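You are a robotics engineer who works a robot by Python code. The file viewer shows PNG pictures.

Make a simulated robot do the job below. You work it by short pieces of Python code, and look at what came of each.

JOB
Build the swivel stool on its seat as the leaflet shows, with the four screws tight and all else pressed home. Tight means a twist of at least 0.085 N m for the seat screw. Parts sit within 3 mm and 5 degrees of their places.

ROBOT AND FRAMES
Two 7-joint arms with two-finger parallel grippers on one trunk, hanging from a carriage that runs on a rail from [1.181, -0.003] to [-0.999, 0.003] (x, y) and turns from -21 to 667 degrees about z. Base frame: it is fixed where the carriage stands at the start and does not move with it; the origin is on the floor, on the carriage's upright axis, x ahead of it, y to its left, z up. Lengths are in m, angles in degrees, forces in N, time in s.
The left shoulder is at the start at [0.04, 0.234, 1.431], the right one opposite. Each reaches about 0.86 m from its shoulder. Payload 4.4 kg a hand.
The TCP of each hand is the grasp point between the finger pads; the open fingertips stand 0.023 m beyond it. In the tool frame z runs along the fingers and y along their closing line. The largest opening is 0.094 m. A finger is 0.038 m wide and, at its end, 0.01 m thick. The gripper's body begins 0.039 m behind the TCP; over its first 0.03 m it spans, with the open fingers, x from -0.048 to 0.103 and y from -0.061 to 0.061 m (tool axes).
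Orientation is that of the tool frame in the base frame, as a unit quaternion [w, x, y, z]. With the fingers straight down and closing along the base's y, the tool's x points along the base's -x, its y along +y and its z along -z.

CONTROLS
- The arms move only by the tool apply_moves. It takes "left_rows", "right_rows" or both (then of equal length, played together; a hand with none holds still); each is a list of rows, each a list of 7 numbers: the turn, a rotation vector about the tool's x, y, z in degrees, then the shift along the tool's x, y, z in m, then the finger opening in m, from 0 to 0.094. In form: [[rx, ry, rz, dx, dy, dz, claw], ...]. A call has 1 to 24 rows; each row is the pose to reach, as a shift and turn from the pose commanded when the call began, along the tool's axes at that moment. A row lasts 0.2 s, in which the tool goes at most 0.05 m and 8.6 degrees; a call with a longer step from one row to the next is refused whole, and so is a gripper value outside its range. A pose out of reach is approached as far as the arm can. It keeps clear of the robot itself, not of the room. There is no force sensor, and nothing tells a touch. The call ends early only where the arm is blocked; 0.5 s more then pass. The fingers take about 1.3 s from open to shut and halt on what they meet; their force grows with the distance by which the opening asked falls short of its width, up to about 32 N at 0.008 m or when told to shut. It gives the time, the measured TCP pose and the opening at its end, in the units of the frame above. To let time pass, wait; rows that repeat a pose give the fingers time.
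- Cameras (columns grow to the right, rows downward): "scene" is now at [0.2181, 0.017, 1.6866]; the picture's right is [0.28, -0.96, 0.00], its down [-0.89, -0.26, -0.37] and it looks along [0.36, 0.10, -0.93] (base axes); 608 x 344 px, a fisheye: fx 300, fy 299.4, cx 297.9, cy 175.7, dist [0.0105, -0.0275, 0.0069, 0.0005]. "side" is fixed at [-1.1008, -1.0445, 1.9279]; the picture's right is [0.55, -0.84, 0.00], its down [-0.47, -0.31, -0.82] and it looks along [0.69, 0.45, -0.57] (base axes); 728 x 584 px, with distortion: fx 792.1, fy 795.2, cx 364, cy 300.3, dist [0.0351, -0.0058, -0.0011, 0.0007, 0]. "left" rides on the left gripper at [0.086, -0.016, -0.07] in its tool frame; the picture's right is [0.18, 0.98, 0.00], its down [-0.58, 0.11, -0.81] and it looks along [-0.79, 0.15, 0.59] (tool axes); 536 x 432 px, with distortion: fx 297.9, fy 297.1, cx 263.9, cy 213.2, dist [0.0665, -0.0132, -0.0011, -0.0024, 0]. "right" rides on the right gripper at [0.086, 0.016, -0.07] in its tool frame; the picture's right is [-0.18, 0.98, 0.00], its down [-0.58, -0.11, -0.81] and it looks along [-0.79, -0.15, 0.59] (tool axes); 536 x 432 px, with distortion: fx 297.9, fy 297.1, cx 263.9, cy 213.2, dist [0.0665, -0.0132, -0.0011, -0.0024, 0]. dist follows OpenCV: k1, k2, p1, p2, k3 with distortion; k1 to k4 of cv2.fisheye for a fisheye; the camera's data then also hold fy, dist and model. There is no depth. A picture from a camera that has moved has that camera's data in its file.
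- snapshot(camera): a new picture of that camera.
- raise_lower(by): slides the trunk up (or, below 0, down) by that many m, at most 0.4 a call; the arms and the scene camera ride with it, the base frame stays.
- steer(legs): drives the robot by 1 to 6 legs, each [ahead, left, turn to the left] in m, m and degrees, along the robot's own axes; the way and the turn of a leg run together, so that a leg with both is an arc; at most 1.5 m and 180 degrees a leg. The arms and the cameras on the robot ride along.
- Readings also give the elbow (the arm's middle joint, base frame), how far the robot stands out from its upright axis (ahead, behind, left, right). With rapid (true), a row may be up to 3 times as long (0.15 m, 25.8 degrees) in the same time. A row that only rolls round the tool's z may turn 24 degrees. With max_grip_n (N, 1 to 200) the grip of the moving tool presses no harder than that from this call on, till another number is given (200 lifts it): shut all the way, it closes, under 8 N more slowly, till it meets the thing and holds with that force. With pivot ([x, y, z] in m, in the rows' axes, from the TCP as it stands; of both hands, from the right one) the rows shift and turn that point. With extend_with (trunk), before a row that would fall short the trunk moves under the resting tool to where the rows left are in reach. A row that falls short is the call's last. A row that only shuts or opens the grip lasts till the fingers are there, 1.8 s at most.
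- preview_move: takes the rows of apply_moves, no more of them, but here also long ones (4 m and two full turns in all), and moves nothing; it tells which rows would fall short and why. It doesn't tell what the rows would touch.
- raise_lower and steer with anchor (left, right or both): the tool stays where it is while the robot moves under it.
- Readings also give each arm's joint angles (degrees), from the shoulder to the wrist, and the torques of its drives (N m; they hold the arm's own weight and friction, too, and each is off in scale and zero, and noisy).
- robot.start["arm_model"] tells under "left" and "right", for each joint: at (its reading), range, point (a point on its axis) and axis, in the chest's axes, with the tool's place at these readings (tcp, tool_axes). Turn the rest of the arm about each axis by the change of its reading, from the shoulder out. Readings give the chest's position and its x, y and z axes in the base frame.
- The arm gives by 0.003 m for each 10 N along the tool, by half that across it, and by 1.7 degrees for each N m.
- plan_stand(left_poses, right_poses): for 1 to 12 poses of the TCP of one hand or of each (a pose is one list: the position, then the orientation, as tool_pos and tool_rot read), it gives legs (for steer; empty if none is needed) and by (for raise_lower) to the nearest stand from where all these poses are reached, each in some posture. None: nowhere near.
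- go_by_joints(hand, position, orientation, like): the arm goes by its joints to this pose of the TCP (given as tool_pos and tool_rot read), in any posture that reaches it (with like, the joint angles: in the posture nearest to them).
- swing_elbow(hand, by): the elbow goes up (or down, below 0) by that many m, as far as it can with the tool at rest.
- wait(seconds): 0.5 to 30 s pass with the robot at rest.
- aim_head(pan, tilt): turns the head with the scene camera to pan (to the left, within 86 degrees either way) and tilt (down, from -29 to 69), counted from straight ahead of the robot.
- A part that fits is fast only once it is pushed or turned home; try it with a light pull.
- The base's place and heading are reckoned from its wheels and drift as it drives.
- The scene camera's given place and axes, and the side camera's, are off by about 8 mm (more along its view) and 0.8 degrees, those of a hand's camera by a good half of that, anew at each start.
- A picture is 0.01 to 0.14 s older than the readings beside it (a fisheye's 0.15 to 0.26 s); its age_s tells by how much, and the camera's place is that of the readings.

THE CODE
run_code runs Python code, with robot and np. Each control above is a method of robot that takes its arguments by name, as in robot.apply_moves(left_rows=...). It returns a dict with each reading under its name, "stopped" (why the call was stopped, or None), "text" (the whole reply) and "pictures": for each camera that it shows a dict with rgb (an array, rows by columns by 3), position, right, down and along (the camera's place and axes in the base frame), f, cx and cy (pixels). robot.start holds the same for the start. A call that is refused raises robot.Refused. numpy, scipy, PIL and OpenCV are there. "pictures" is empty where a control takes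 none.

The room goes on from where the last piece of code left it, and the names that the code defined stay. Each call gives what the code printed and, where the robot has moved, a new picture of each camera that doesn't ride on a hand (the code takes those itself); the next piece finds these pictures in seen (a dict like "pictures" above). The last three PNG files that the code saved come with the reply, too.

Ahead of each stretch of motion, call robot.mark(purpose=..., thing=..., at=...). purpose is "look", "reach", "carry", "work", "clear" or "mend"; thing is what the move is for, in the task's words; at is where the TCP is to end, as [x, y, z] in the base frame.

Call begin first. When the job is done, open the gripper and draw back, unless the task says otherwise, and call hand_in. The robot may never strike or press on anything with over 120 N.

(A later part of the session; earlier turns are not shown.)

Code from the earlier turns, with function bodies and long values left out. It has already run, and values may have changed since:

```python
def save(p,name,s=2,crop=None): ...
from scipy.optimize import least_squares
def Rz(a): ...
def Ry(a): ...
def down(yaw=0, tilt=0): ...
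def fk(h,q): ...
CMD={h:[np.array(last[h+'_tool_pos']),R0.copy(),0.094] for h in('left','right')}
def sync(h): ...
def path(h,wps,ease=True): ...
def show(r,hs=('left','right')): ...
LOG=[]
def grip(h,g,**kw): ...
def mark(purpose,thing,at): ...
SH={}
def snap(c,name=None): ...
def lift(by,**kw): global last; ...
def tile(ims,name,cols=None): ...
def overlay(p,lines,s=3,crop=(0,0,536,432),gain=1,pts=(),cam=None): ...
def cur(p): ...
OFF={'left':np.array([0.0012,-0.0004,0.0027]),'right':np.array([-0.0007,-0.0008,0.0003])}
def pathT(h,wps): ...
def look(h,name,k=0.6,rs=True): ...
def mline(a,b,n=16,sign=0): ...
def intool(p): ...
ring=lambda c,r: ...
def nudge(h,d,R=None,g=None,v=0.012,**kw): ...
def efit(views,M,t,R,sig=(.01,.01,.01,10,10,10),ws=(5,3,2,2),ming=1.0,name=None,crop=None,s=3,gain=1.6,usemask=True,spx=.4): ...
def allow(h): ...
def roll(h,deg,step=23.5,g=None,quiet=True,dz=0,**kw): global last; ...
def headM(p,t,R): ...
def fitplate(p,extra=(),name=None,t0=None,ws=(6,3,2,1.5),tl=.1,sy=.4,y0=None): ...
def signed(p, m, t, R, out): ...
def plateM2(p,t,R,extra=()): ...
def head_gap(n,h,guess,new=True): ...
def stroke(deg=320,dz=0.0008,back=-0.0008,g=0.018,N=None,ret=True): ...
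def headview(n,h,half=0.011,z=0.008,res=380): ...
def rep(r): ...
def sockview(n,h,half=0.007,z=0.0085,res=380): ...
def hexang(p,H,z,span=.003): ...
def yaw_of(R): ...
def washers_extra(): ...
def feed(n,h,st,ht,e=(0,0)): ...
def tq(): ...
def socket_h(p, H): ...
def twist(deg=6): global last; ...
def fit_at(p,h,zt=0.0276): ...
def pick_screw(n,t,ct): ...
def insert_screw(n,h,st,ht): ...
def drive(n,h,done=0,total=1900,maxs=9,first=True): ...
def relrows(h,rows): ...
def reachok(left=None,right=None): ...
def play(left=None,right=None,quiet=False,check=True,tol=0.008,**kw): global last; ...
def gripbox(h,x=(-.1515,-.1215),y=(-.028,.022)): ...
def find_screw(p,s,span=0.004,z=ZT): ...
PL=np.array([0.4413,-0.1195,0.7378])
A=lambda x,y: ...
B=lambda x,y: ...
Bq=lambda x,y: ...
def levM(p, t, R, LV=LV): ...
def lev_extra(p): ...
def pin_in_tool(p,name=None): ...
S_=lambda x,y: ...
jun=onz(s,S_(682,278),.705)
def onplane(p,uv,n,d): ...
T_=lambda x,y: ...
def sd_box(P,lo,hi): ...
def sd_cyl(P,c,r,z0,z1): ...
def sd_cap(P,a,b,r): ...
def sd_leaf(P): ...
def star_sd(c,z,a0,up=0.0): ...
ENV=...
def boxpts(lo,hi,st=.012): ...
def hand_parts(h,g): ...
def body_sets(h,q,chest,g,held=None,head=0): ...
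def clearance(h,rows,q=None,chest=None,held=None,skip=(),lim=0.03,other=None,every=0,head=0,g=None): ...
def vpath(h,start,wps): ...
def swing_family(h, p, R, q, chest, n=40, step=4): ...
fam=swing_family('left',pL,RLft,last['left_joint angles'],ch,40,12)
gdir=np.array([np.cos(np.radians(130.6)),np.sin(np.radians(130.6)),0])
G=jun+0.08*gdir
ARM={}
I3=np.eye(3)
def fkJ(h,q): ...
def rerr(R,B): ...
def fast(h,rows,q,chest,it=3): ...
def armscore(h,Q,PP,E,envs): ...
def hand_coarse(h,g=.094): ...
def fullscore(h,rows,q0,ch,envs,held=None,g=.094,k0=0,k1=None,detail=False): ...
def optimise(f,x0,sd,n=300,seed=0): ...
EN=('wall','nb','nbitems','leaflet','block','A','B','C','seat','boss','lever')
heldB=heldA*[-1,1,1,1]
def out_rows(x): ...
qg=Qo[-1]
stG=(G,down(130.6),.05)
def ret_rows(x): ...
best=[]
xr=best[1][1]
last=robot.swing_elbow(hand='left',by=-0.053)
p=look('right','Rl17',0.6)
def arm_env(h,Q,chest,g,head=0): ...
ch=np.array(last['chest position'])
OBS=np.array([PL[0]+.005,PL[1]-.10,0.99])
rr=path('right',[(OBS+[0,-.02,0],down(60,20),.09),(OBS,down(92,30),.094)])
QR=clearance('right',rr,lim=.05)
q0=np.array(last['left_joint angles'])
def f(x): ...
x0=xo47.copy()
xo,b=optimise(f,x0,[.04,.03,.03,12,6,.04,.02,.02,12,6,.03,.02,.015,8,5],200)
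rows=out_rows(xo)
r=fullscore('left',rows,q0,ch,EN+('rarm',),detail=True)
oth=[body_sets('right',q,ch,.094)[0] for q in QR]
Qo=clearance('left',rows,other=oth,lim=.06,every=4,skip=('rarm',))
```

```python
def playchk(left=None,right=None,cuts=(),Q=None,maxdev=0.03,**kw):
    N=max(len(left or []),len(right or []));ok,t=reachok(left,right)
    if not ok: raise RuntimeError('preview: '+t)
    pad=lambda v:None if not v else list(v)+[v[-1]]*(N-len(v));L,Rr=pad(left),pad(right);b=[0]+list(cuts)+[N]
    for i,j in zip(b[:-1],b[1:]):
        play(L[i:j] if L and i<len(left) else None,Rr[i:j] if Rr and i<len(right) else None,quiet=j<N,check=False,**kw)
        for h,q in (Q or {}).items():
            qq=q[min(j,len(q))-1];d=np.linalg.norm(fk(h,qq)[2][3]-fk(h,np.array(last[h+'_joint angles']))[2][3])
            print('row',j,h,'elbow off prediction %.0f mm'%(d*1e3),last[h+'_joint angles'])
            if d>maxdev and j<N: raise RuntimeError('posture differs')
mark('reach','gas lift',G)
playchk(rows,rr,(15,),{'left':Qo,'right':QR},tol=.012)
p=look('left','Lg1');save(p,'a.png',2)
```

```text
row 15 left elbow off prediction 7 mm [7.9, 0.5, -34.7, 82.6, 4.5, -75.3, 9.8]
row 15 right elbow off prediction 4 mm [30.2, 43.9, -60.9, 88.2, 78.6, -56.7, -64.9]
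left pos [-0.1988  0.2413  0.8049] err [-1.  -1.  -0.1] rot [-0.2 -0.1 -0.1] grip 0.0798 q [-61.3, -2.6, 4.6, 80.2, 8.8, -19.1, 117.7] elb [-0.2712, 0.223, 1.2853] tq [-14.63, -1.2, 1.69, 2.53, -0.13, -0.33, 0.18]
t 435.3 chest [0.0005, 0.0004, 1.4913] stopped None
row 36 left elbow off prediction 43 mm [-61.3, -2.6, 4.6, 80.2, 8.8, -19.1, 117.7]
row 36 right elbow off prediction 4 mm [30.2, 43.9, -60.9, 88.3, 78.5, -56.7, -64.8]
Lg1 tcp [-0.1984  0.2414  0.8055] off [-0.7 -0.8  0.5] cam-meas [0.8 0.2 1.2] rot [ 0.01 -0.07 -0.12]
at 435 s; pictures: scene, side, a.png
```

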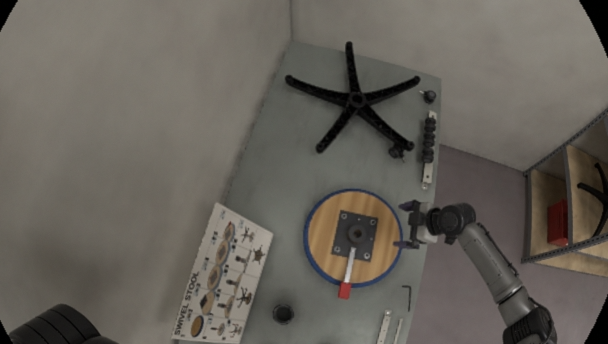

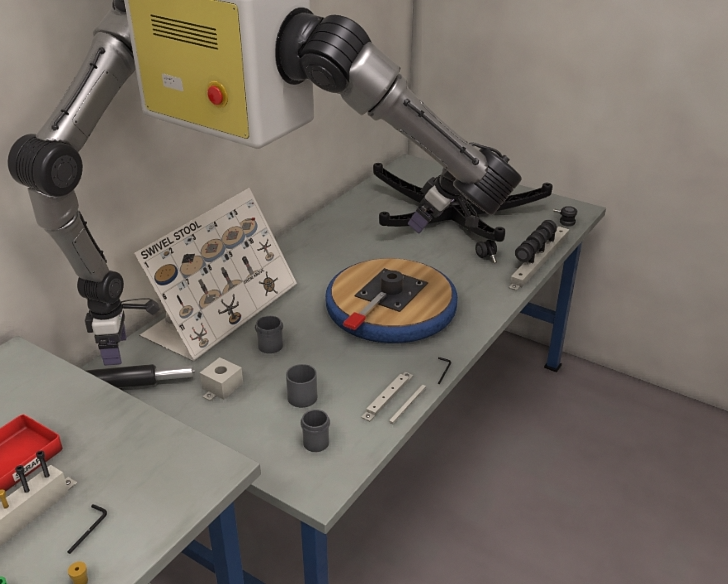

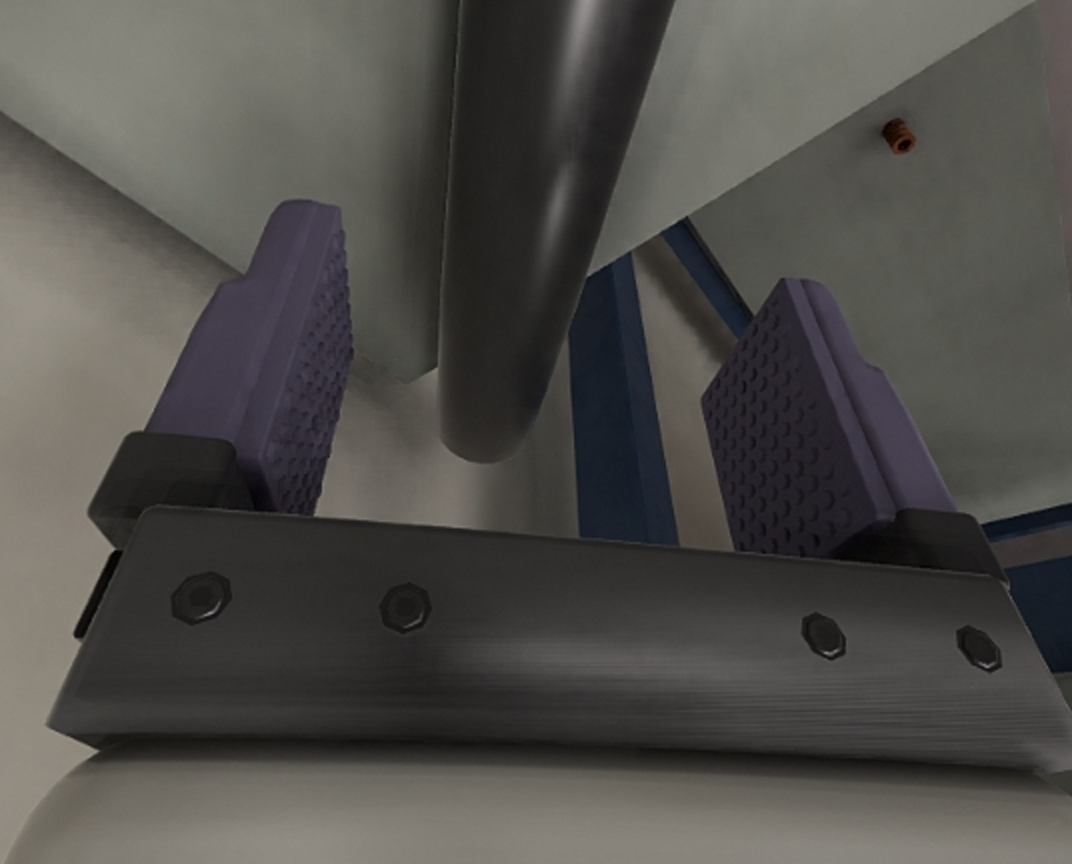

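```python
def silM(o,segs,n=20):
    # silhouette edges of a body of revolution about the local z axis, seen from o (local); segs = (z0,r0,z1,r1)
    d=np.hypot(o[0],o[1]);a=np.arctan2(o[1],o[0]);m=[]
    for z0,r0,z1,r1 in segs:
        k=(r1-r0)/(z1-z0);ro=r0+k*(o[2]-z0);b=np.arccos(np.clip(ro/d,-1,1))
        for s in(1,-1):
            u=np.array([np.cos(a+s*b),np.sin(a+s*b),0]);m.append(mline(u*r0+[0,0,z0],u*r1+[0,0,z1],n))
    return np.concatenate(m)
def frame_z(z,x=(0,0,1)):
    z=np.array(z,float);z/=np.linalg.norm(z);x=np.array(x,float);x=x-z*(x@z);x/=np.linalg.norm(x);return np.c_[x,np.cross(z,x),z]
a=cur(SH['Lg1']);Rgl=frame_z(gdir)
for r_ in (.024,.025,.026):
    M=lambda p,t,R:silM(R.T@(p['position']-t),[(.03,r_,.15,r_)],30)
    t,R,i=efit([a],M,jun*[1,1,0]+[0,0,.68+r_],Rgl,sig=(.006,.006,.005,.001,.001,4),ws=(10,5,3,2),name='a.png' if r_==.025 else None,s=3);print(r_,t,np.degrees(np.arctan2(R[1,2],R[0,2])),i)
M=lambda p,t,R:silM(R.T@(p['position']-t),[(.03,.025,.15,.025)],30)
t,R,i=efit([a],M,jun,Rgl,sig=(.006,.006,.0001,.001,.001,4),ws=(10,5,3,2));tG,RG=t,R
L=[[t+R@x for x in ring(np.array([0,0,z]),r_)] for z,r_ in ((.16,.025),(.18,.025),(.2,.024),(.22,.0235),(.24,.023))]
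tile([overlay(SH['Lg1'],L,6,(190,60,330,250),1.6),overlay(SH['Lg1'],[],6,(190,60,330,250),1.6)],'b.png')
```

```text
0.024 [-0.1449  0.1822  0.71  ] 130.8467865560568 {'n': 51, 'med': 0.11, 'sd': array([3.93, 4.54, 0.24, 0.  , 0.  , 0.07])}
0.025 [-0.1455  0.1817  0.7031] 130.80188817472867 {'n': 50, 'med': 0.11, 'sd': array([3.92, 4.54, 0.24, 0.  , 0.  , 0.07])}
0.026 [-0.146   0.1812  0.6965] 130.81164503322785 {'n': 49, 'med': 0.2, 'sd': array([3.92, 4.54, 0.25, 0.  , 0.  , 0.08])}
at 435 s; pictures: a.png, b.png
```

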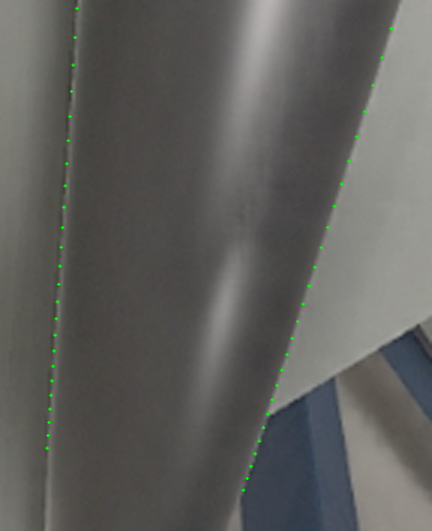

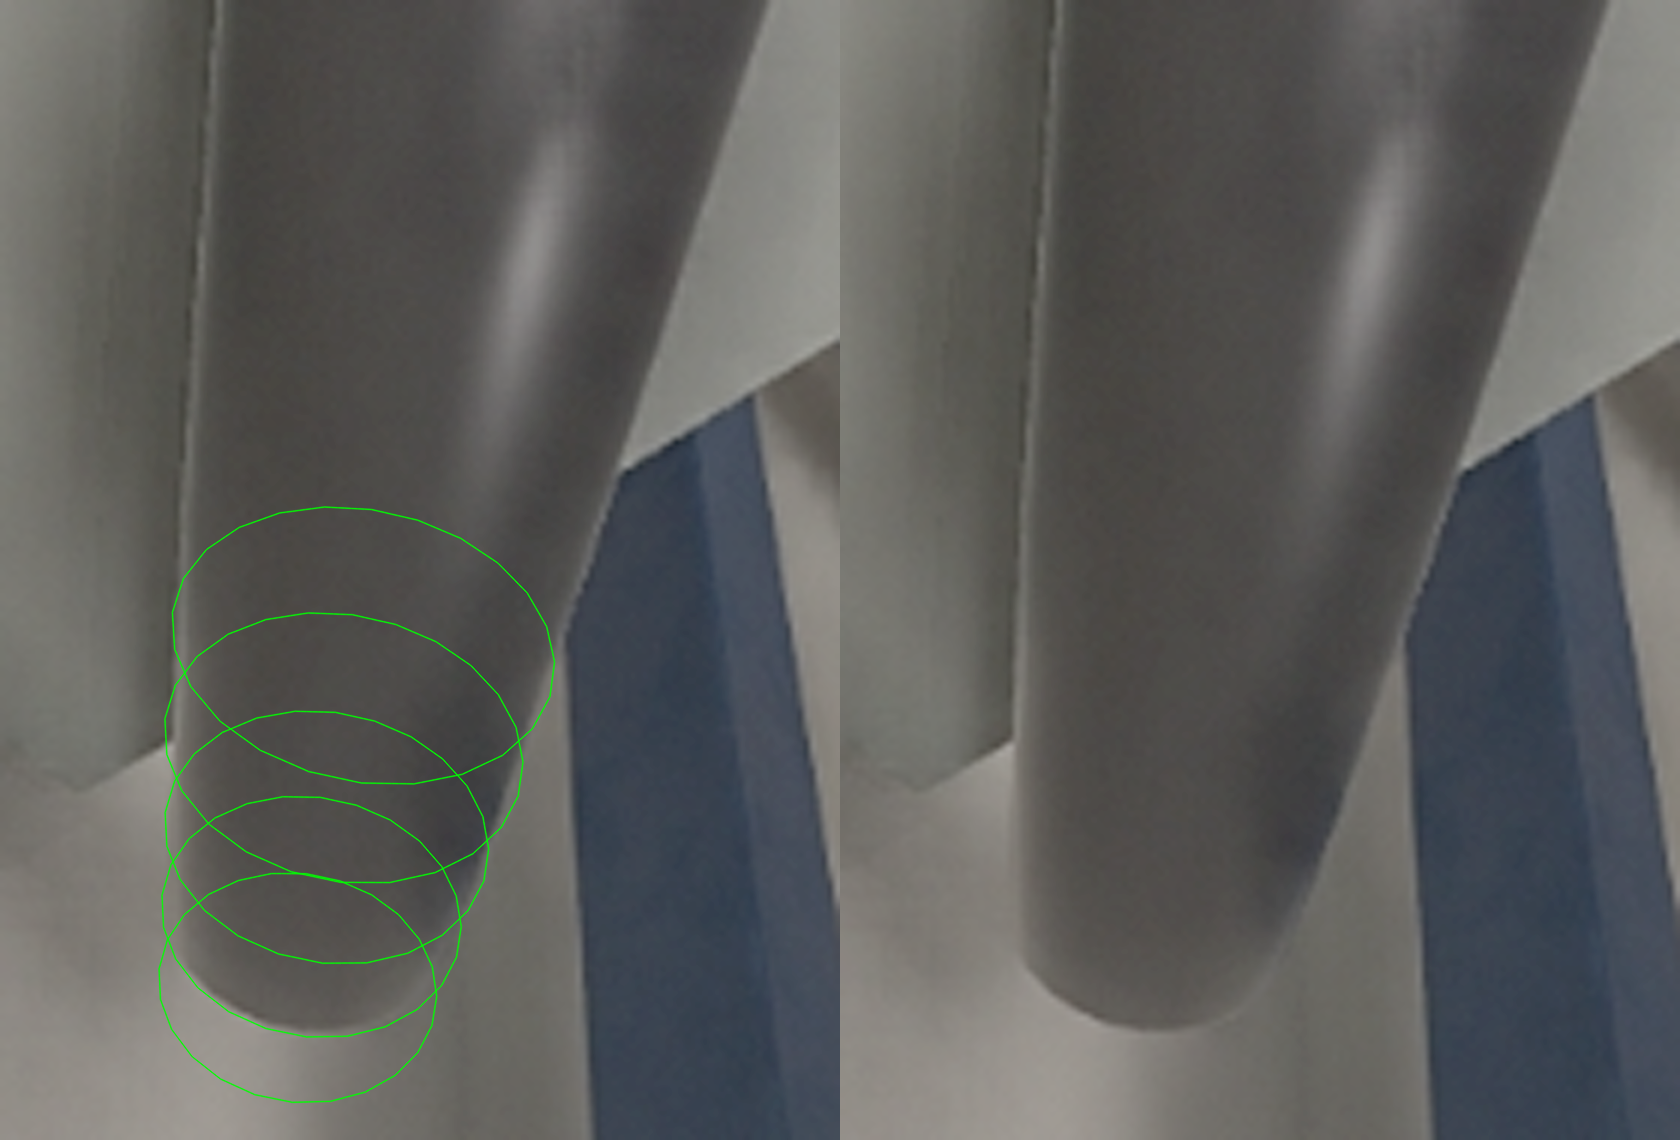

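```python
gd=RG[:,2];G=tG+0.088*gd;G[2]=0.708;print(G)
rows=pathT('left',[(G+[0,0,.05],down(130.8),None,0.03),(G,None,None,0.02)])
clearance('left',rows,lim=.05,skip=('rarm',));mark('reach','gas lift',G);play(rows)
p=look('left','Lg2');q=intool(p)
Mg=lambda p,t,R:silM(R.T@(p['position']-t),[(.0,.025,.085,.025)],30)
t,R,i=efit([q],Mg,[.088,0,.003],frame_z([-1,0,0]),sig=(.0001,.003,.003,.001,2,2),ws=(8,4,2),name='a.png',s=1.5);print(t,R[:,2],i)
save(p,'b.png',2)
```

```text
[-0.2028  0.2485  0.708 ]
left 6 rows; end q [-43.   1.  -0.  47.  13.  -4. 119.] elb [-0.19  0.24  1.2 ] short 0.000 margin [  6.  21. 142.  45. 151.  97.  53.] max step 8.0
   close: [('finger', 'bench', 4, 5)]
left pos [-0.2018  0.2472  0.7075] err [ 0.6 -1.8 -0.2] rot [-0.  -0.1  0. ] grip 0.0798 q [-43.0, 1.2, 0.0, 46.6, 15.1, -3.6, 116.7] elb [-0.1909, 0.2418, 1.1967] tq [-13.57, -0.79, 1.53, 0.2, -0.12, -0.24, 0.26]
t 436.9 chest [0.0005, 0.0003, 1.4913] stopped None
Lg2 tcp [-0.2019  0.2481  0.7078] off [ 0.5 -0.8  0.1] cam-meas [-0.3  1.9  0.7] rot [ 0.07 -0.15  0.04]
[0.088  0.0007 0.0047] [-1.     -0.0014  0.0059] {'n': 32, 'med': 0.08, 'sd': array([0.1 , 0.09, 0.15, 0.  , 0.18, 0.09])}
at 437 s; pictures: scene, side, a.png, b.png
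```

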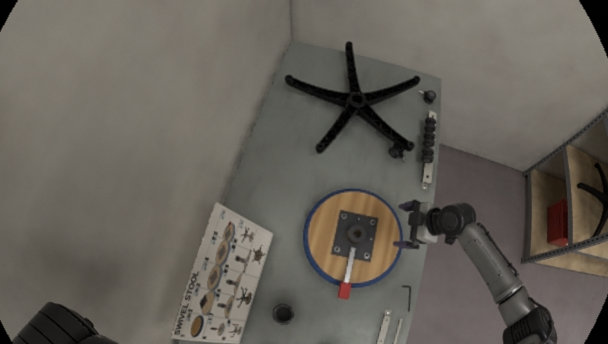

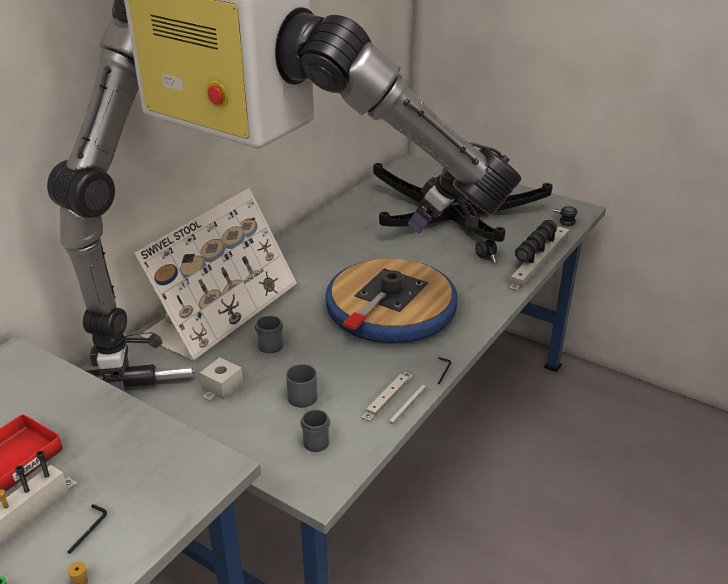

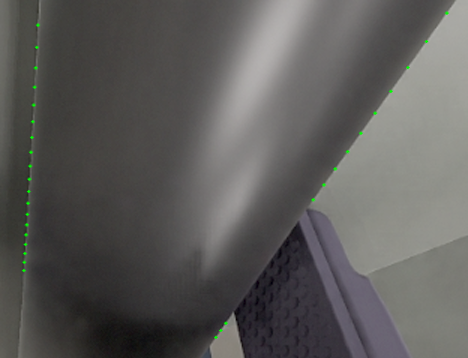

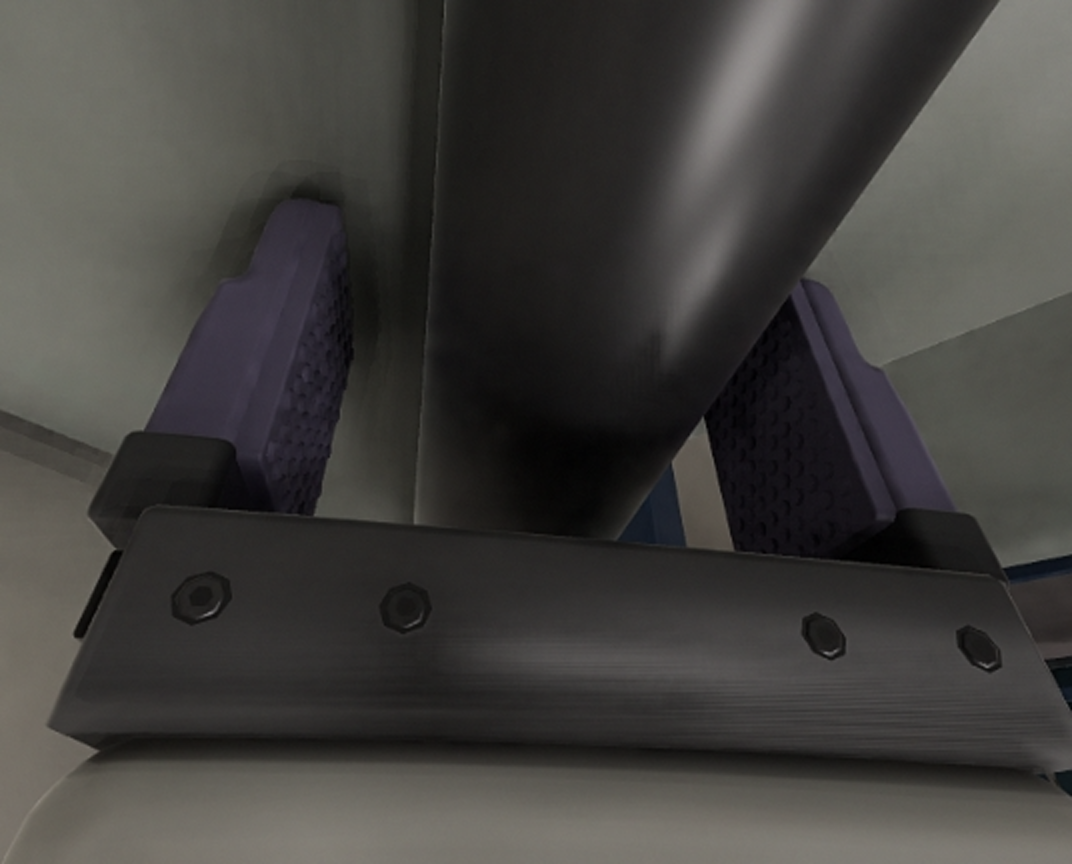

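```python
grip('left',0.0)
def gl_inhand(name,t0=(.088,0,.0047),R0_=None,out=None):
    q=intool(SH[name]);t,R,i=efit([q],Mg,t0,frame_z([-1,0,0]) if R0_ is None else R0_,sig=(.0001,.003,.004,.001,4,2),ws=(12,6,3,2),name=out,s=1.5);print(name,'axis at x=0',np.round((t+R[:,2]*.088)*1e3,2),'dir',np.round(np.degrees(R[1:,2]),2),i['n'],i['med']);return t,R
snap('left','Lg3');tg,Rg_=gl_inhand('Lg3')
mark('carry','gas lift',(PL[0],PL[1],0.93))
nudge('left',(0,0,0.027),v=0.01,tol=.012)
p=look('left','Lg4');tg,Rg_=gl_inhand('Lg4',tg,Rg_,'a.png')
```

```text
left pos [-0.202   0.2471  0.7075] err [ 0.4 -1.9 -0.2] rot [-0.1  0.  -0. ] grip 0.0483 q [-43.0, 1.2, 0.2, 46.6, 15.0, -3.6, 116.6] elb [-0.1909, 0.2418, 1.1967] tq [-13.06, -0.39, 1.11, 0.23, 0.03, -0.07, 0.28]
t 438.3 chest [0.0005, 0.0003, 1.4913] stopped None
Lg3 axis at x=0 [0.   0.11 5.15] dir [-0.17  0.23] 20 0.02
left pos [-0.2013  0.2469  0.7339] err [ 1.1 -2.1 -0.8] rot [-0.1  0.2 -0. ] grip 0.0485 q [-49.0, -0.3, 3.1, 58.0, 13.4, -9.2, 115.4] elb [-0.2208, 0.2359, 1.2224] tq [-16.5, -0.59, 1.62, 1.3, -0.07, 0.09, 0.21]
t 439.8 chest [0.0006, 0.0001, 1.4912] stopped None
Lg4 tcp [-0.2016  0.2476  0.734 ] off [ 0.8 -1.4 -0.7] cam-meas [-0.7  1.4  0.2] rot [-0.04  0.14 -0.03]
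Lg4 axis at x=0 [ 0.38  0.12 16.06] dir [0.67 5.28] 18 0.23
at 440 s; pictures: scene, side, a.png
```

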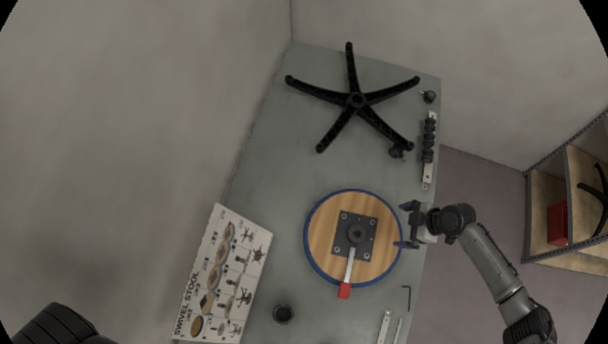

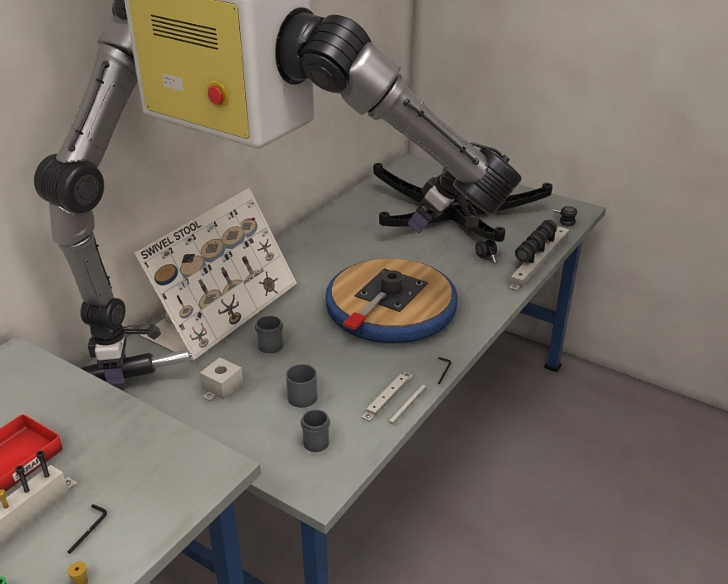

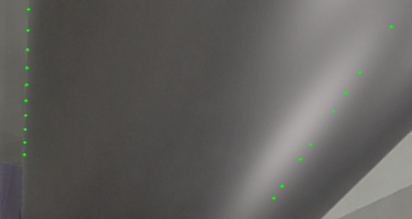

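```python
for a0 in (6,9,12):
    d=np.array([-np.cos(np.radians(a0)),0,np.sin(np.radians(a0))]);gl_inhand('Lg4',np.array([0,0,.005])-.088*d,frame_z(d),'a.png')
save(SH['Lg4'],'b.png',1.5)
S=[snap('side') for k in range(3)];s=dict(S[0]);s['rgb']=np.mean([x['rgb'] for x in S],0).round().astype(np.uint8)
tile([overlay(s,[],8,(60,320,220,400),1.4)],'c.png')
for r,c in LOG[-4:]: print(r['t'],r['left_joint torques'],r['left_joint angles'])
```

```text
Lg4 axis at x=0 [1.39 0.58 9.11] dir [ 0.18 11.76] 20 0.1
Lg4 axis at x=0 [0.75 0.52 9.14] dir [ 0.09 11.63] 21 0.1
Lg4 axis at x=0 [12.44 -0.76 26.29] dir [-1.26 31.35] 24 0.21
435.3 [-14.63, -1.2, 1.69, 2.53, -0.13, -0.33, 0.18] [-61.3, -2.6, 4.6, 80.2, 8.8, -19.1, 117.7]
436.9 [-13.57, -0.79, 1.53, 0.2, -0.12, -0.24, 0.26] [-43.0, 1.2, 0.0, 46.6, 15.1, -3.6, 116.7]
438.3 [-13.06, -0.39, 1.11, 0.23, 0.03, -0.07, 0.28] [-43.0, 1.2, 0.2, 46.6, 15.0, -3.6, 116.6]
439.8 [-16.5, -0.59, 1.62, 1.3, -0.07, 0.09, 0.21] [-49.0, -0.3, 3.1, 58.0, 13.4, -9.2, 115.4]
at 440 s; pictures: a.png, b.png, c.png
```

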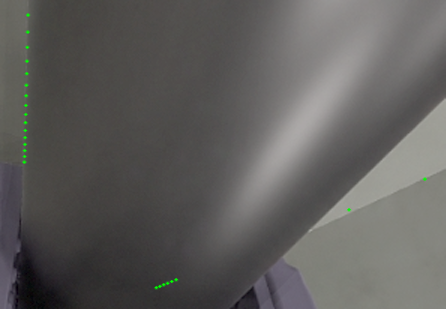

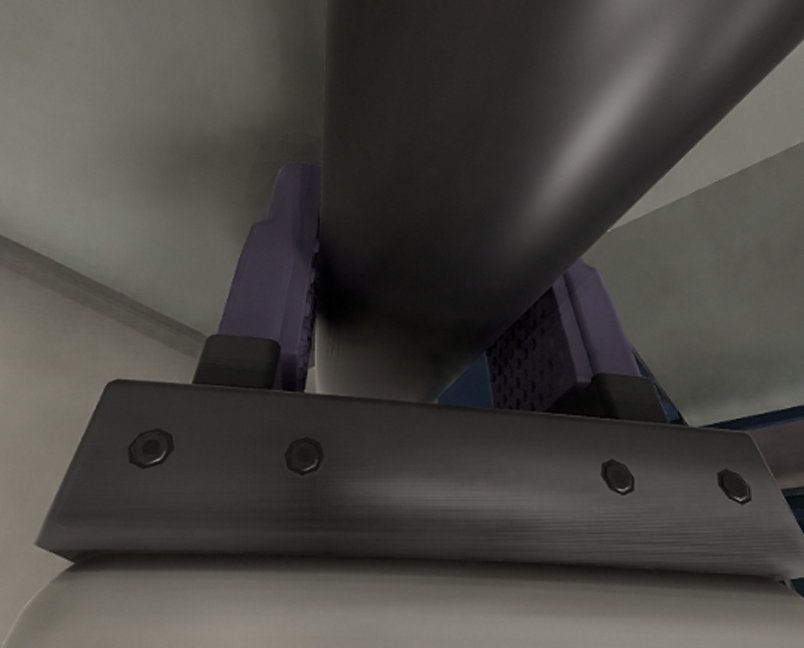

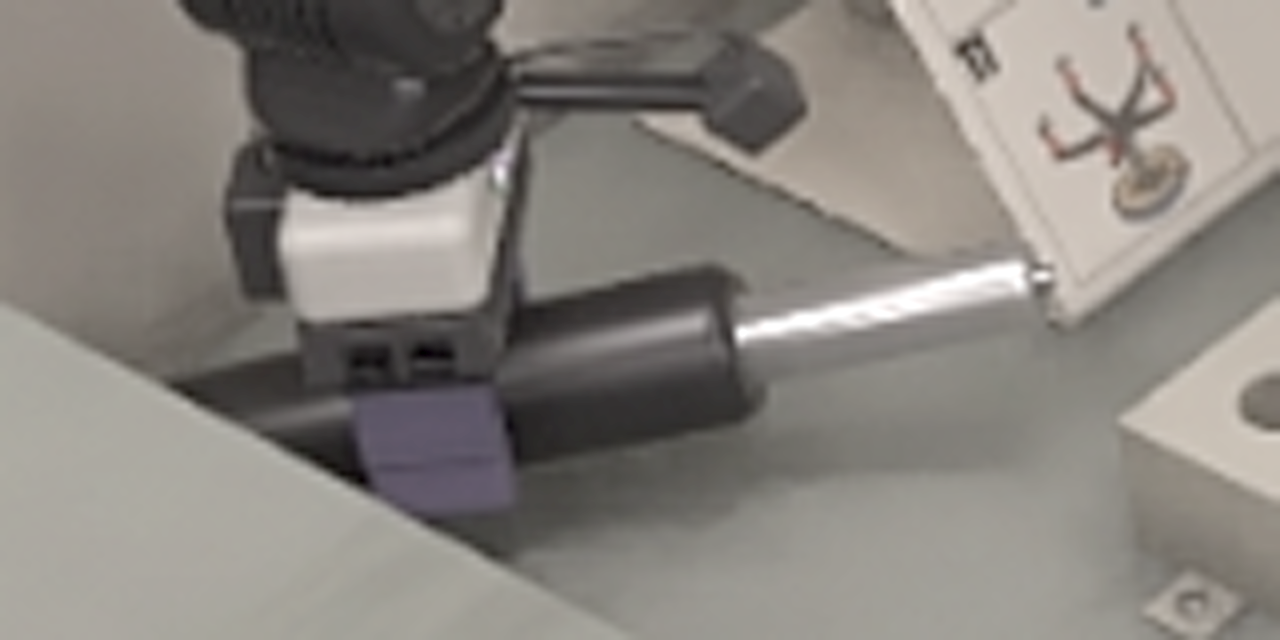

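```python
r=robot.snapshot(camera='side');print([k for k in r.keys()]);print(r['text'][:400])
def grav_reg(h,q):
    m=ARM[h];th=np.radians(q-m['at']);Rs=I3+np.sin(th)[:,None,None]*m['K']+(1-np.cos(th))[:,None,None]*m['K2'];R=I3;t=np.zeros(3);P=[];A=[];RR=[]
    for i in range(7):
        P.append(R@m['p'][i]+t);A.append(R@m['ax'][i]);R=R@Rs[i];t=P[i]-R@m['p'][i];RR.append(R)
    Y=np.zeros((7,21));g=np.array([0,0,9.81])
    for j in range(7):
        for i in range(j,7): Y[j,3*i:3*i+3]=np.cross(g,A[j])@RR[i]
    return Y
def fit_grav(h,sel):
    D=[(np.array(r[h+'_joint angles']),np.array(r[h+'_joint torques'])) for r,c in LOG if sel(r)]
    keys={}
    for q,t in D: keys.setdefault(tuple(np.round(q/4)),[]).append((q,t))
    D=[(np.mean([x[0] for x in v],0),np.median([x[1] for x in v],0),len(v)) for v in keys.values()]
    Y=np.array([grav_reg(h,q) for q,t,n in D]);T=np.array([t for q,t,n in D]);sg=np.array([.5,.5,.35,.3,.1,.1,.03]);w=np.array([min(np.sqrt(n),2) for q,t,n in D])
    f=lambda x:np.r_[((((Y@x[:21])*(1+x[21:28])+x[28:35])-T)/sg*w[:,None]).ravel(),x[:21]*.3,x[21:28]/.04,x[28:35]/sg]
    s=least_squares(f,np.zeros(35),loss='cauchy',f_scale=1.5);x=s.x;res=((Y@x[:21])*(1+x[21:28])+x[28:35])-T;print(h,len(D),'postures; residual',np.round(np.median(np.abs(res),0)*1.48,2),'scale',np.round(x[21:28],3));return x
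GRV={'left':fit_grav('left',lambda r:r['t']<439),'right':fit_grav('right',lambda r:True)}
def text(h,r=None):
    r=r or last;q=np.array(r[h+'_joint angles']);x=GRV[h];return (np.array(r[h+'_joint torques'])-x[28:35])/(1+x[21:28])-grav_reg(h,q)@x[:21]
def wrench(h,r=None,sf=(30,30,30),sm=(1,1,1),show_=True):
    # force and moment (about the TCP, base axes) that the world puts on the hand
    r=r or last;J=fkJ(h,np.array(r[h+'_joint angles']))[3];sg=np.array([.5,.5,.35,.3,.1,.1,.03]);A=-J.T/sg[:,None];H=A.T@A+np.diag(1/np.r_[sf,sm]**2.);w=np.linalg.solve(H,A.T@(text(h,r)/sg))
    if show_: print(h,'F',np.round(w[:3],1),'M',np.round(w[3:],2),'sd',np.round(np.sqrt(np.diag(np.linalg.inv(H))),2))
    return w
for r,c in LOG[-4:]: print(np.round(text('left',r),2));wrench('left',r,sf=(.5,.5,30))
for r,c in LOG:
    if 412<r['t']<422: wrench('right',r)
```

```text
['stopped', 'text', 'taken', 'pictures']
taken
left 14 postures; residual [0.42 0.52 0.36 0.22 0.06 0.06 0.03] scale [-0.008 -0.003  0.018 -0.007  0.001 -0.001  0.   ]
right 111 postures; residual [0.34 0.42 0.16 0.3  0.08 0.06 0.03] scale [-0.016  0.008 -0.024  0.039  0.001 -0.002 -0.001]
[ 0.37 -0.18 -0.02  0.19 -0.09 -0.12 -0.06]
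left F [-0.3  0.1  0.5] M [-0.02 -0.14  0.06] sd [0.42 0.43 1.88 0.27 0.14 0.03]
[-0.5  -0.21  0.11 -0.01 -0.07 -0.03  0.02]
left F [-0.   0.1 -1.8] M [-0.1  -0.06 -0.02] sd [0.45 0.45 2.41 0.43 0.16 0.03]
[ 0.02  0.18 -0.32  0.02  0.08  0.13  0.04]
left F [ 0.1 -0.1 -0.5] M [ 0.2   0.19 -0.04] sd [0.45 0.45 2.41 0.43 0.16 0.03]
[-2.71  0.18  0.03  0.33 -0.03  0.3  -0.03]
left F [  0.1   0.  -11.7] M [-0.05  0.29  0.03] sd [0.43 0.44 2.24 0.37 0.16 0.03]
right F [-4.4 -0.7 20.7] M [-0.25  0.69  0.07] sd [1.28 1.14 0.96 0.21 0.23 0.03]
right F [-7.5 -2.  29.1] M [-0.23  0.53  0.08] sd [1.28 1.14 0.96 0.22 0.23 0.03]
right F [ 1.3  0.3 -1.4] M [0.06 0.08 0.05] sd [1.28 1.15 0.95 0.22 0.23 0.03]
right F [-1.3 -1.5 -0.6] M [ 0.3  -0.37 -0.  ] sd [1.27 1.17 0.91 0.22 0.23 0.03]
right F [ 0.3 -0.7 -0.4] M [ 0.09 -0.01 -0.01] sd [1.27 1.16 0.93 0.22 0.23 0.03]
right F [-0.5 -1.1  0.2] M [ 0.16 -0.12 -0.01] sd [1.27 1.16 0.93 0.22 0.23 0.03]
right F [-1.6 -1.  -0.2] M [ 0.2  -0.41 -0.05] sd [1.28 1.14 0.95 0.22 0.23 0.03]
right F [-4.8 -1.6 20. ] M [0.08 0.43 0.01] sd [1.28 1.14 0.96 0.21 0.23 0.03]
right F [ 3.2  3.4 -7. ] M [-0.19  0.4  -0.03] sd [1.28 1.14 0.96 0.21 0.23 0.03]
at 440 s; pictures: none, as the robot has not moved
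```

```python
G=tG+0.120*gd;G[2]=0.708
mark('mend','gas lift',G)
nudge('left',(0,0,-0.027),v=0.01,quiet=True)
snap('left','Lg5');tg,Rg_=gl_inhand('Lg5');wrench('left',sf=(3,3,30))
if abs(Rg_[2,2])<np.radians(2.5):
    grip('left',0.066,quiet=True)
    nudge('left',0.032*gd,v=0.015)
    look('left','Lg6');tg,Rg_=gl_inhand('Lg6',out='a.png')
```

```text
Lg5 axis at x=0 [0.   0.22 5.49] dir [0.12 0.54] 20 0.09
left F [-0.2 -0.6 -6.8] M [ 0.69  0.09 -0.02] sd [1.04 1.02 3.26 0.67 0.29 0.03]
left pos [-0.2227  0.2713  0.706 ] err [ 0.7 -1.8 -1.7] rot [0.1 0.1 0.1] grip 0.0664 q [-41.7, 5.5, -6.5, 40.9, 20.7, 1.2, 118.7] elb [-0.1854, 0.2676, 1.1923] tq [-13.06, 0.44, 1.27, -0.23, -0.03, -0.21, 0.26]
t 443.3 chest [0.0005, 0.0004, 1.4913] stopped None
Lg6 tcp [-0.2228  0.2723  0.7063] off [ 0.6 -0.8 -1.4] cam-meas [-0.2  2.   0.5] rot [0.23 0.21 0.02]
Lg6 axis at x=0 [0.   1.23 3.55] dir [0.14 0.59] 30 0.05
at 443 s; pictures: scene, side, a.png
```

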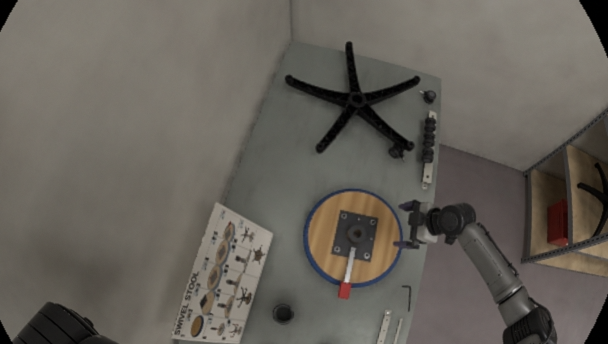

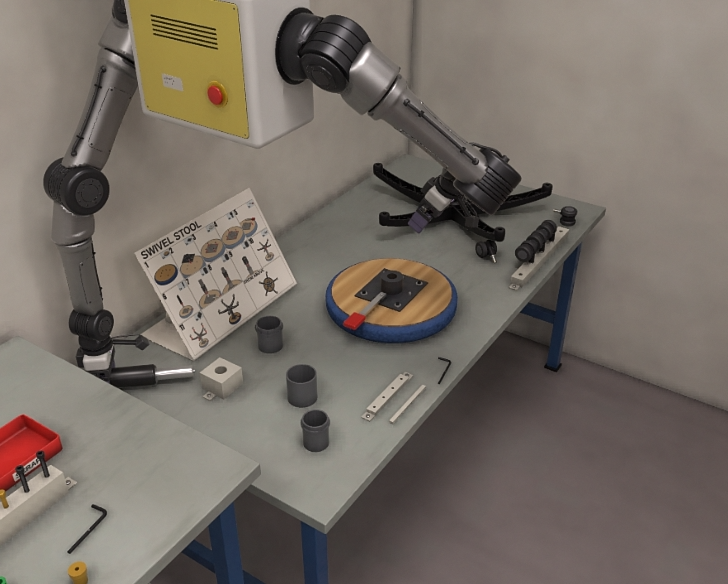

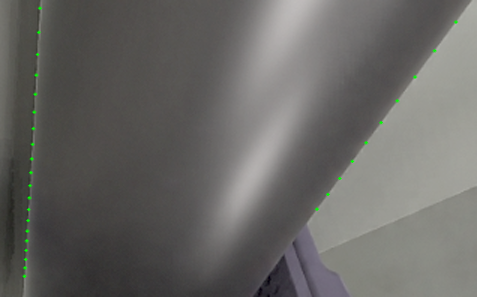

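```python
rows=path('left',[(CMD['left'][0]+[0,0,.015],None,0.,.008),(CMD['left'][0]+[0,0,.027]-.006*gd,None,0.,.01)]);clearance('left',rows,lim=.06,skip=('rarm','bench'),g=.05)
grip('left',0.0,quiet=True);mark('carry','gas lift',(PL[0],PL[1],0.95))
play([(p_,R_,0.) for p_,R_,g_ in rows],tol=.012)
p=look('left','Lg7');tg,Rg_=gl_inhand('Lg7',tg,Rg_,'a.png');wrench('left',sf=(.5,.5,30))
```

```text
left 7 rows; end q [-49.   3.   0.  55.  17.  -6. 116.] elb [-0.22  0.26  1.22] short 0.000 margin [ 17.  26. 141.  41. 144. 109.  54.] max step 4.0
   close: [('elbow', 'wall', 38, 0), ('wrist', 'wall', 46, 0), ('body', 'wall', 47, 0), ('conn', 'wall', 49, 0), ('upper', 'wall', 53, 0), ('wrist', 'nb', 55, 0), ('body', 'nb', 55, 0), ('fore', 'wall', 57, 0)]
left pos [-0.2189  0.2663  0.7342] err [ 0.6 -2.3 -0.5] rot [-0.1  0.1 -0. ] grip 0.0478 q [-49.0, 3.0, 0.2, 54.9, 17.3, -6.4, 115.7] elb [-0.2217, 0.2516, 1.2222] tq [-16.01, -0.21, 1.27, 0.56, 0.0, -0.07, 0.21]
t 446.5 chest [0.0006, 0.0001, 1.4912] stopped None
Lg7 tcp [-0.2191  0.2665  0.7346] off [ 0.4 -2.1 -0.1] cam-meas [-0.3  0.5  0.9] rot [ 0.    0.09 -0.03]
Lg7 axis at x=0 [0.01 0.7  3.85] dir [0.15 0.65] 21 0.1
left F [ 0.2  0.1 -7.3] M [0.33 0.25 0.03] sd [0.44 0.45 2.19 0.4  0.16 0.03]
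at 446 s; pictures: scene, side, a.png
```

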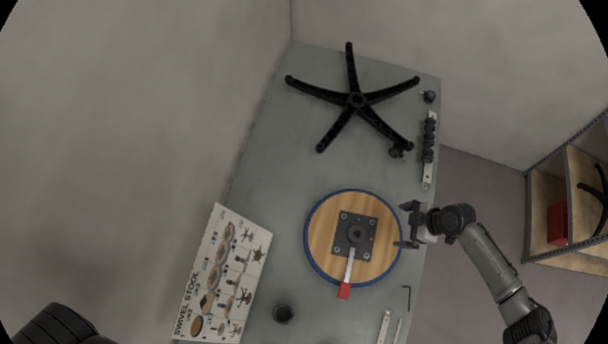

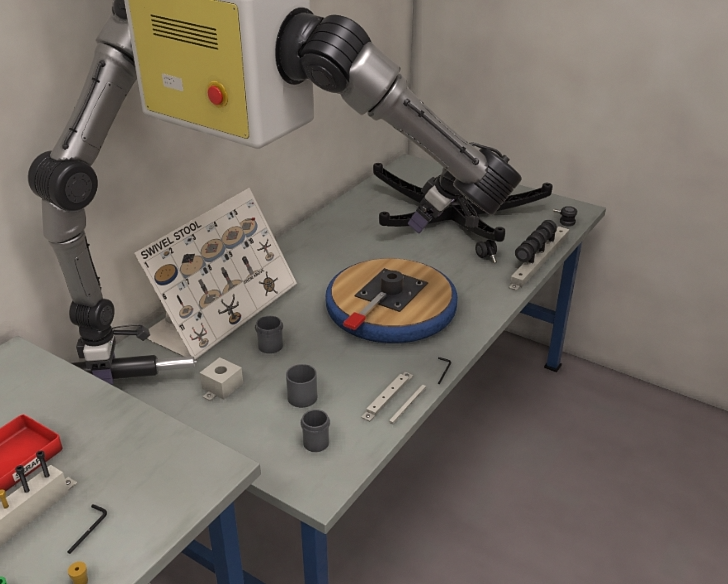

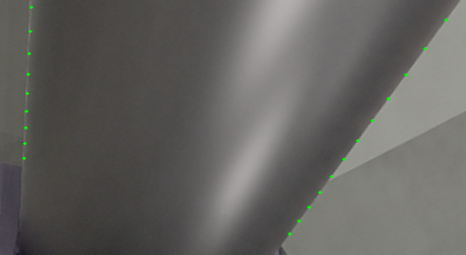

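```python
heldB=np.array([[x,0,0.004,.025] for x in np.linspace(-.085,.10,6)]+[[x,0,.004,.015] for x in np.linspace(.13,.2,4)])
ch=np.array(last['chest position']);qg=np.array(last['left_joint angles']);ENV['rarm']=arm_env('right',[last['right_joint angles']],ch,.094);P0=CMD['left'][0]
def ret_rows(x): return path('left',[(P0+[0.005,-.015,.04],None,None,.03),(x[0:3],down(x[3],x[4]),None,.04),(x[5:8],down(x[8],x[9]),None,.04),((PL[0]-.004,PL[1],1.15),down(x[10],90),None,.04)])
def f(x):
    rows=ret_rows(x);r=fullscore('left',rows,qg,ch,EN+('rarm',),heldB,.05,k0=3,detail=True)
    c2=ch-[0,0,.13];r2=[((rows[-1][0]-[0,0,z]),rows[-1][1]) for z in (.13,.17,.21)];Q2,PP2,E2=fast('left',r2,r[4][-1],c2);s2=armscore('left',Q2,PP2,E2,('wall','leaflet'))
    return r[0]+min(s2[0],.05)+min(s2[1],12)*.004-E2.max()*20-len(rows)*.0007+min(r[4][:,1].min()+6,0)*.004+min(np.abs(Q2[:,5]).min()-25,0)*.001
xr2,b=optimise(f,xr+[0,.03,.02,0,10,0,.04,.05,0,5,-8],[.03,.02,.02,10,8,.04,.03,.03,10,8,8],220);rows=ret_rows(xr2);r=fullscore('left',rows,qg,ch,EN+('rarm',),heldB,.05,k0=3,detail=True)
print(round(b,4),np.round(xr2,3),len(rows),np.round(r[:4],3),{k:round(v,3) for k,v in r[5].items() if v<.07})
oth=[body_sets('right',np.array(last['right_joint angles']),ch,.094)[0]];Qo=clearance('left',rows,held=heldB,other=oth,lim=.06,every=3,skip=('rarm','bench'),g=.05);print(reachok(rows))
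```

```text
0.1528 [ -0.066   0.011   0.848  79.473 -27.63    0.19   -0.042   0.917  23.405  -4.134  -7.504] 31 [0.077 0.05  7.4   8.627] {'wall': 0.054, 'nb': 0.067, 'leaflet': 0.051, 'block': 0.05, 'A': 0.065, 'rarm': 0.054}
2 [-58.  -0.   1.  74.  12. -16. 113.] elb [-0.26  0.23  1.27] short 0.0
5 [-58.   2. -13.  86.   9. -26. 105.] elb [-0.26  0.24  1.27] short 0.0
8 [-51.   4. -27.  92.  11. -39.  97.] elb [-0.23  0.25  1.23] short 0.0
11 [-40.   3. -34.  98.   2. -59.  90.] elb [-0.18  0.23  1.19] short 0.0
14 [-26.   0. -41.  99.  -5. -78.  80.] elb [-0.1   0.22  1.14] short 0.0
17 [-13.  -2. -47.  97. -10. -89.  69.] elb [-0.02  0.2   1.12] short 0.0
20 [ -8.  -1. -55. 101. -25. -85.  70.] elb [0.01 0.2  1.12] short 0.0
23 [ -1.  -1. -62. 102. -40. -80.  71.] elb [0.05 0.2  1.12] short 0.0
26 [  7.   0. -67.  99. -54. -73.  74.] elb [0.1  0.21 1.12] short 0.0
29 [ 17.   1. -70.  93. -67. -66.  81.] elb [0.16 0.21 1.14] short 0.0
30 [ 18.   1. -71.  92. -69. -65.  82.] elb [0.17 0.21 1.14] short 0.0
left 31 rows; end q [ 18.   1. -71.  92. -69. -65.  82.] elb [0.17 0.21 1.14] short 0.000 margin [ 7. 21. 76. 42. 95. 26. 57.] max step 9.0
   close: [('held', 'block', 20, 0), ('held', 'wall', 21, 0), ('held', 'nb', 36, 0), ('held', 'leaflet', 51, 7), ('wrist', 'wall', 54, 0), ('held', 'other arm', 54, 30), ('elbow', 'wall', 55, 0), ('body', 'wall', 55, 0), ('conn', 'wall', 57, 0)]
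(True, 'every row is in reach')
at 446 s; pictures: scene, side
```

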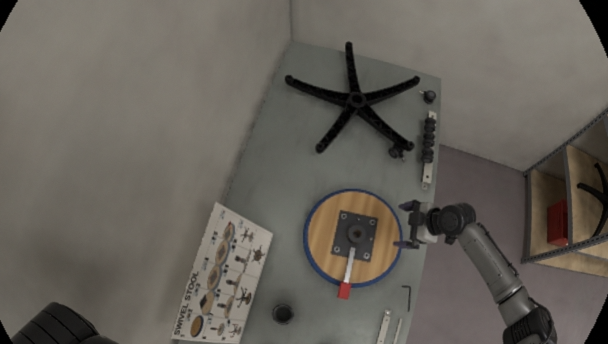

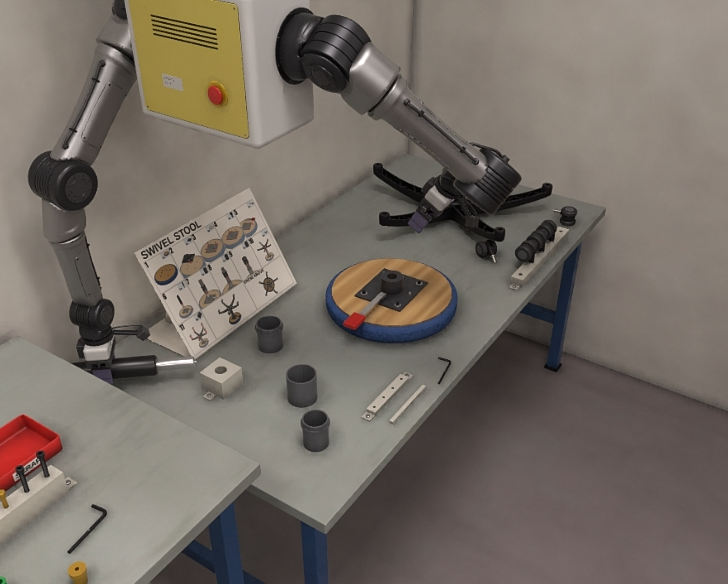

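```python
f0=f
def f(x): return f0(x)+min(x[4]+5,0)*.003+min(x[9]-5,0)*.003
x0=xr2.copy();x0[4]=-5;x0[9]=10;x0[2]=.87
xr3,b=optimise(f,x0,[.03,.02,.02,10,5,.04,.03,.03,10,8,8],200);rows=ret_rows(xr3);r=fullscore('left',rows,qg,ch,EN+('rarm',),heldB,.05,k0=3,detail=True)
print(round(b,4),np.round(xr3,3),len(rows),np.round(r[:4],3),{k:round(v,3) for k,v in r[5].items() if v<.07})
Qo=clearance('left',rows,held=heldB,other=oth,lim=.05,every=4,skip=('rarm','bench'),g=.05);ok,t_=reachok(rows);print(t_)
if ok and r[1]>.04 and r[2]>5:
    mark('carry','gas lift',(PL[0],PL[1],0.95));play(rows[:13],check=False,tol=.015);print('predicted',np.round(Qo[12]))
    snap('left','Lg8');tg,Rg_=gl_inhand('Lg8',tg,Rg_,'a.png');wrench('left',sf=(.5,.5,30))
```

```text
0.1238 [ -0.066   0.027   0.847  63.544 -11.954   0.204  -0.052   0.895  -7.293   5.791  -7.044] 32 [0.07  0.045 7.041 8.597] {'wall': 0.054, 'nb': 0.067, 'leaflet': 0.045, 'block': 0.045, 'A': 0.07, 'rarm': 0.054}
3 [-58.  -3.   1.  78.   5. -19. 110.] elb [-0.26  0.21  1.27] short 0.0
7 [-58.  -5. -12.  90.  -9. -35.  97.] elb [-0.26  0.2   1.27] short 0.0
11 [-49.  -5. -27.  95. -16. -54.  81.] elb [-0.22  0.19  1.23] short 0.0
15 [-34.  -4. -36.  96. -20. -69.  62.] elb [-0.15  0.19  1.17] short 0.0
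19 [-17.  -5. -44.  91. -18. -78.  41.] elb [-0.05  0.18  1.13] short 0.0
23 [-12.  -4. -50.  99. -35. -69.  45.] elb [-0.02  0.19  1.12] short 0.0
27 [ -5.  -4. -54.  99. -58. -56.  58.] elb [0.03 0.18 1.12] short 0.0
31 [  6.  -5. -57.  92. -79. -51.  77.] elb [0.1  0.17 1.12] short 0.0
left 32 rows; end q [  6.  -5. -57.  92. -79. -51.  77.] elb [0.1  0.17 1.12] short 0.000 margin [ 7. 18. 90. 44. 85. 37. 57.] max step 9.0
   close: [('held', 'block', 20, 0), ('held', 'wall', 21, 0), ('held', 'nb', 36, 0), ('held', 'leaflet', 45, 8)]
every row is in reach
left pos [-0.0086  0.0102  0.8567] err [-0.3  0.1 -0.7] rot [-0.2 -0.7 -0.1] grip 0.0478 q [-44.8, -3.0, -31.1, 95.5, -17.8, -57.7, 79.5] elb [-0.2024, 0.2005, 1.2084] tq [-9.53, -6.93, -4.0, 7.81, 0.47, -0.2, 0.28]
t 449.5 chest [0.0005, 0.0004, 1.492] stopped None
predicted [-46.  -5. -29.  96. -18. -58.  77.]
Lg8 axis at x=0 [0.01 0.52 3.7 ] dir [0.18 0.7 ] 21 0.04
left F [ 0.2  0.2 -8.7] M [ 0.17 -0.14 -0.03] sd [0.43 0.45 1.19 0.14 0.13 0.04]
at 449 s; pictures: scene, side, a.png
```

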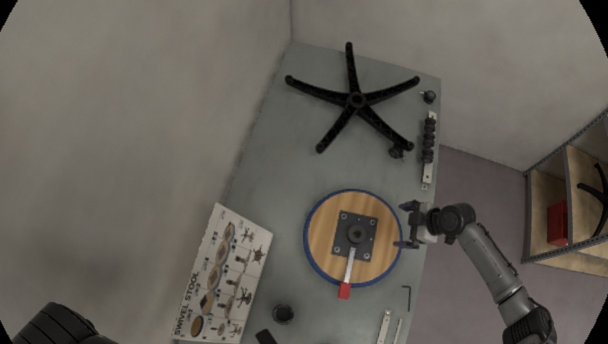

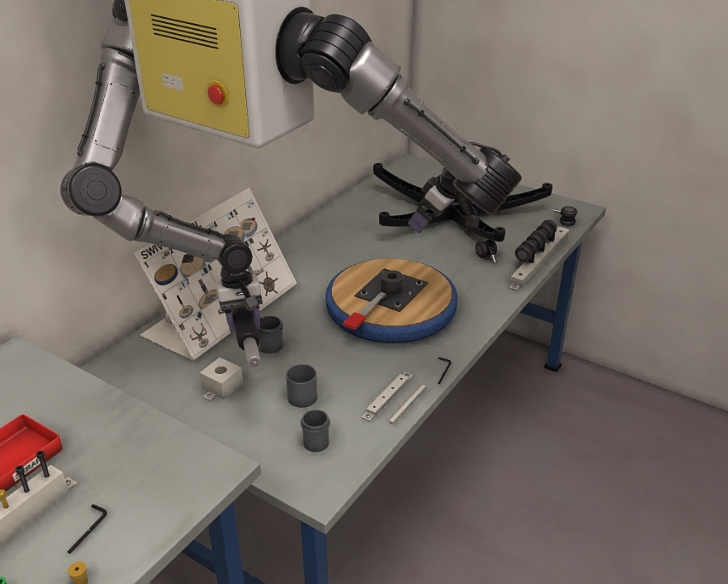

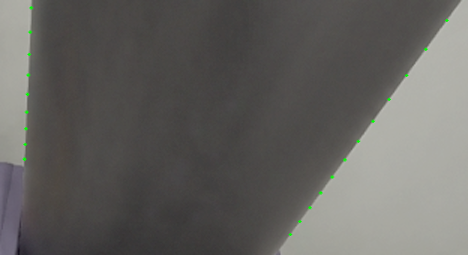

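```python
play(rows[13:],check=False,tol=.015)
look('left','Lg9');tg,Rg_=gl_inhand('Lg9',tg,Rg_);wrench('left',sf=(.5,.5,30))
p=snap('right','Rg1');save(p,'a.png',2)
```

```text
left pos [ 0.4353 -0.1186  1.1519] err [-2.   0.9  1.9] rot [-0.  -0.   0.2] grip 0.0478 q [7.0, -5.1, -57.3, 92.1, -78.8, -51.9, 77.2] elb [0.0999, 0.176, 1.1249] tq [12.04, -13.21, 1.46, 12.86, -1.98, 0.43, 0.29]
t 453.9 chest [0.0001, 0.0004, 1.4916] stopped None
Lg9 tcp [ 0.4354 -0.1189  1.1522] off [-1.9  0.6  2.2] cam-meas [ 0.2 -0.6  0.7] rot [-0.06 -0.14  0.23]
Lg9 axis at x=0 [0.   0.54 3.6 ] dir [0.17 0.15] 21 0.01
left F [ 0.1  0.1 -8.9] M [ 0.08  0.1  -0.14] sd [0.44 0.46 0.78 0.04 0.2  0.13]
at 454 s; pictures: scene, side, a.png
```

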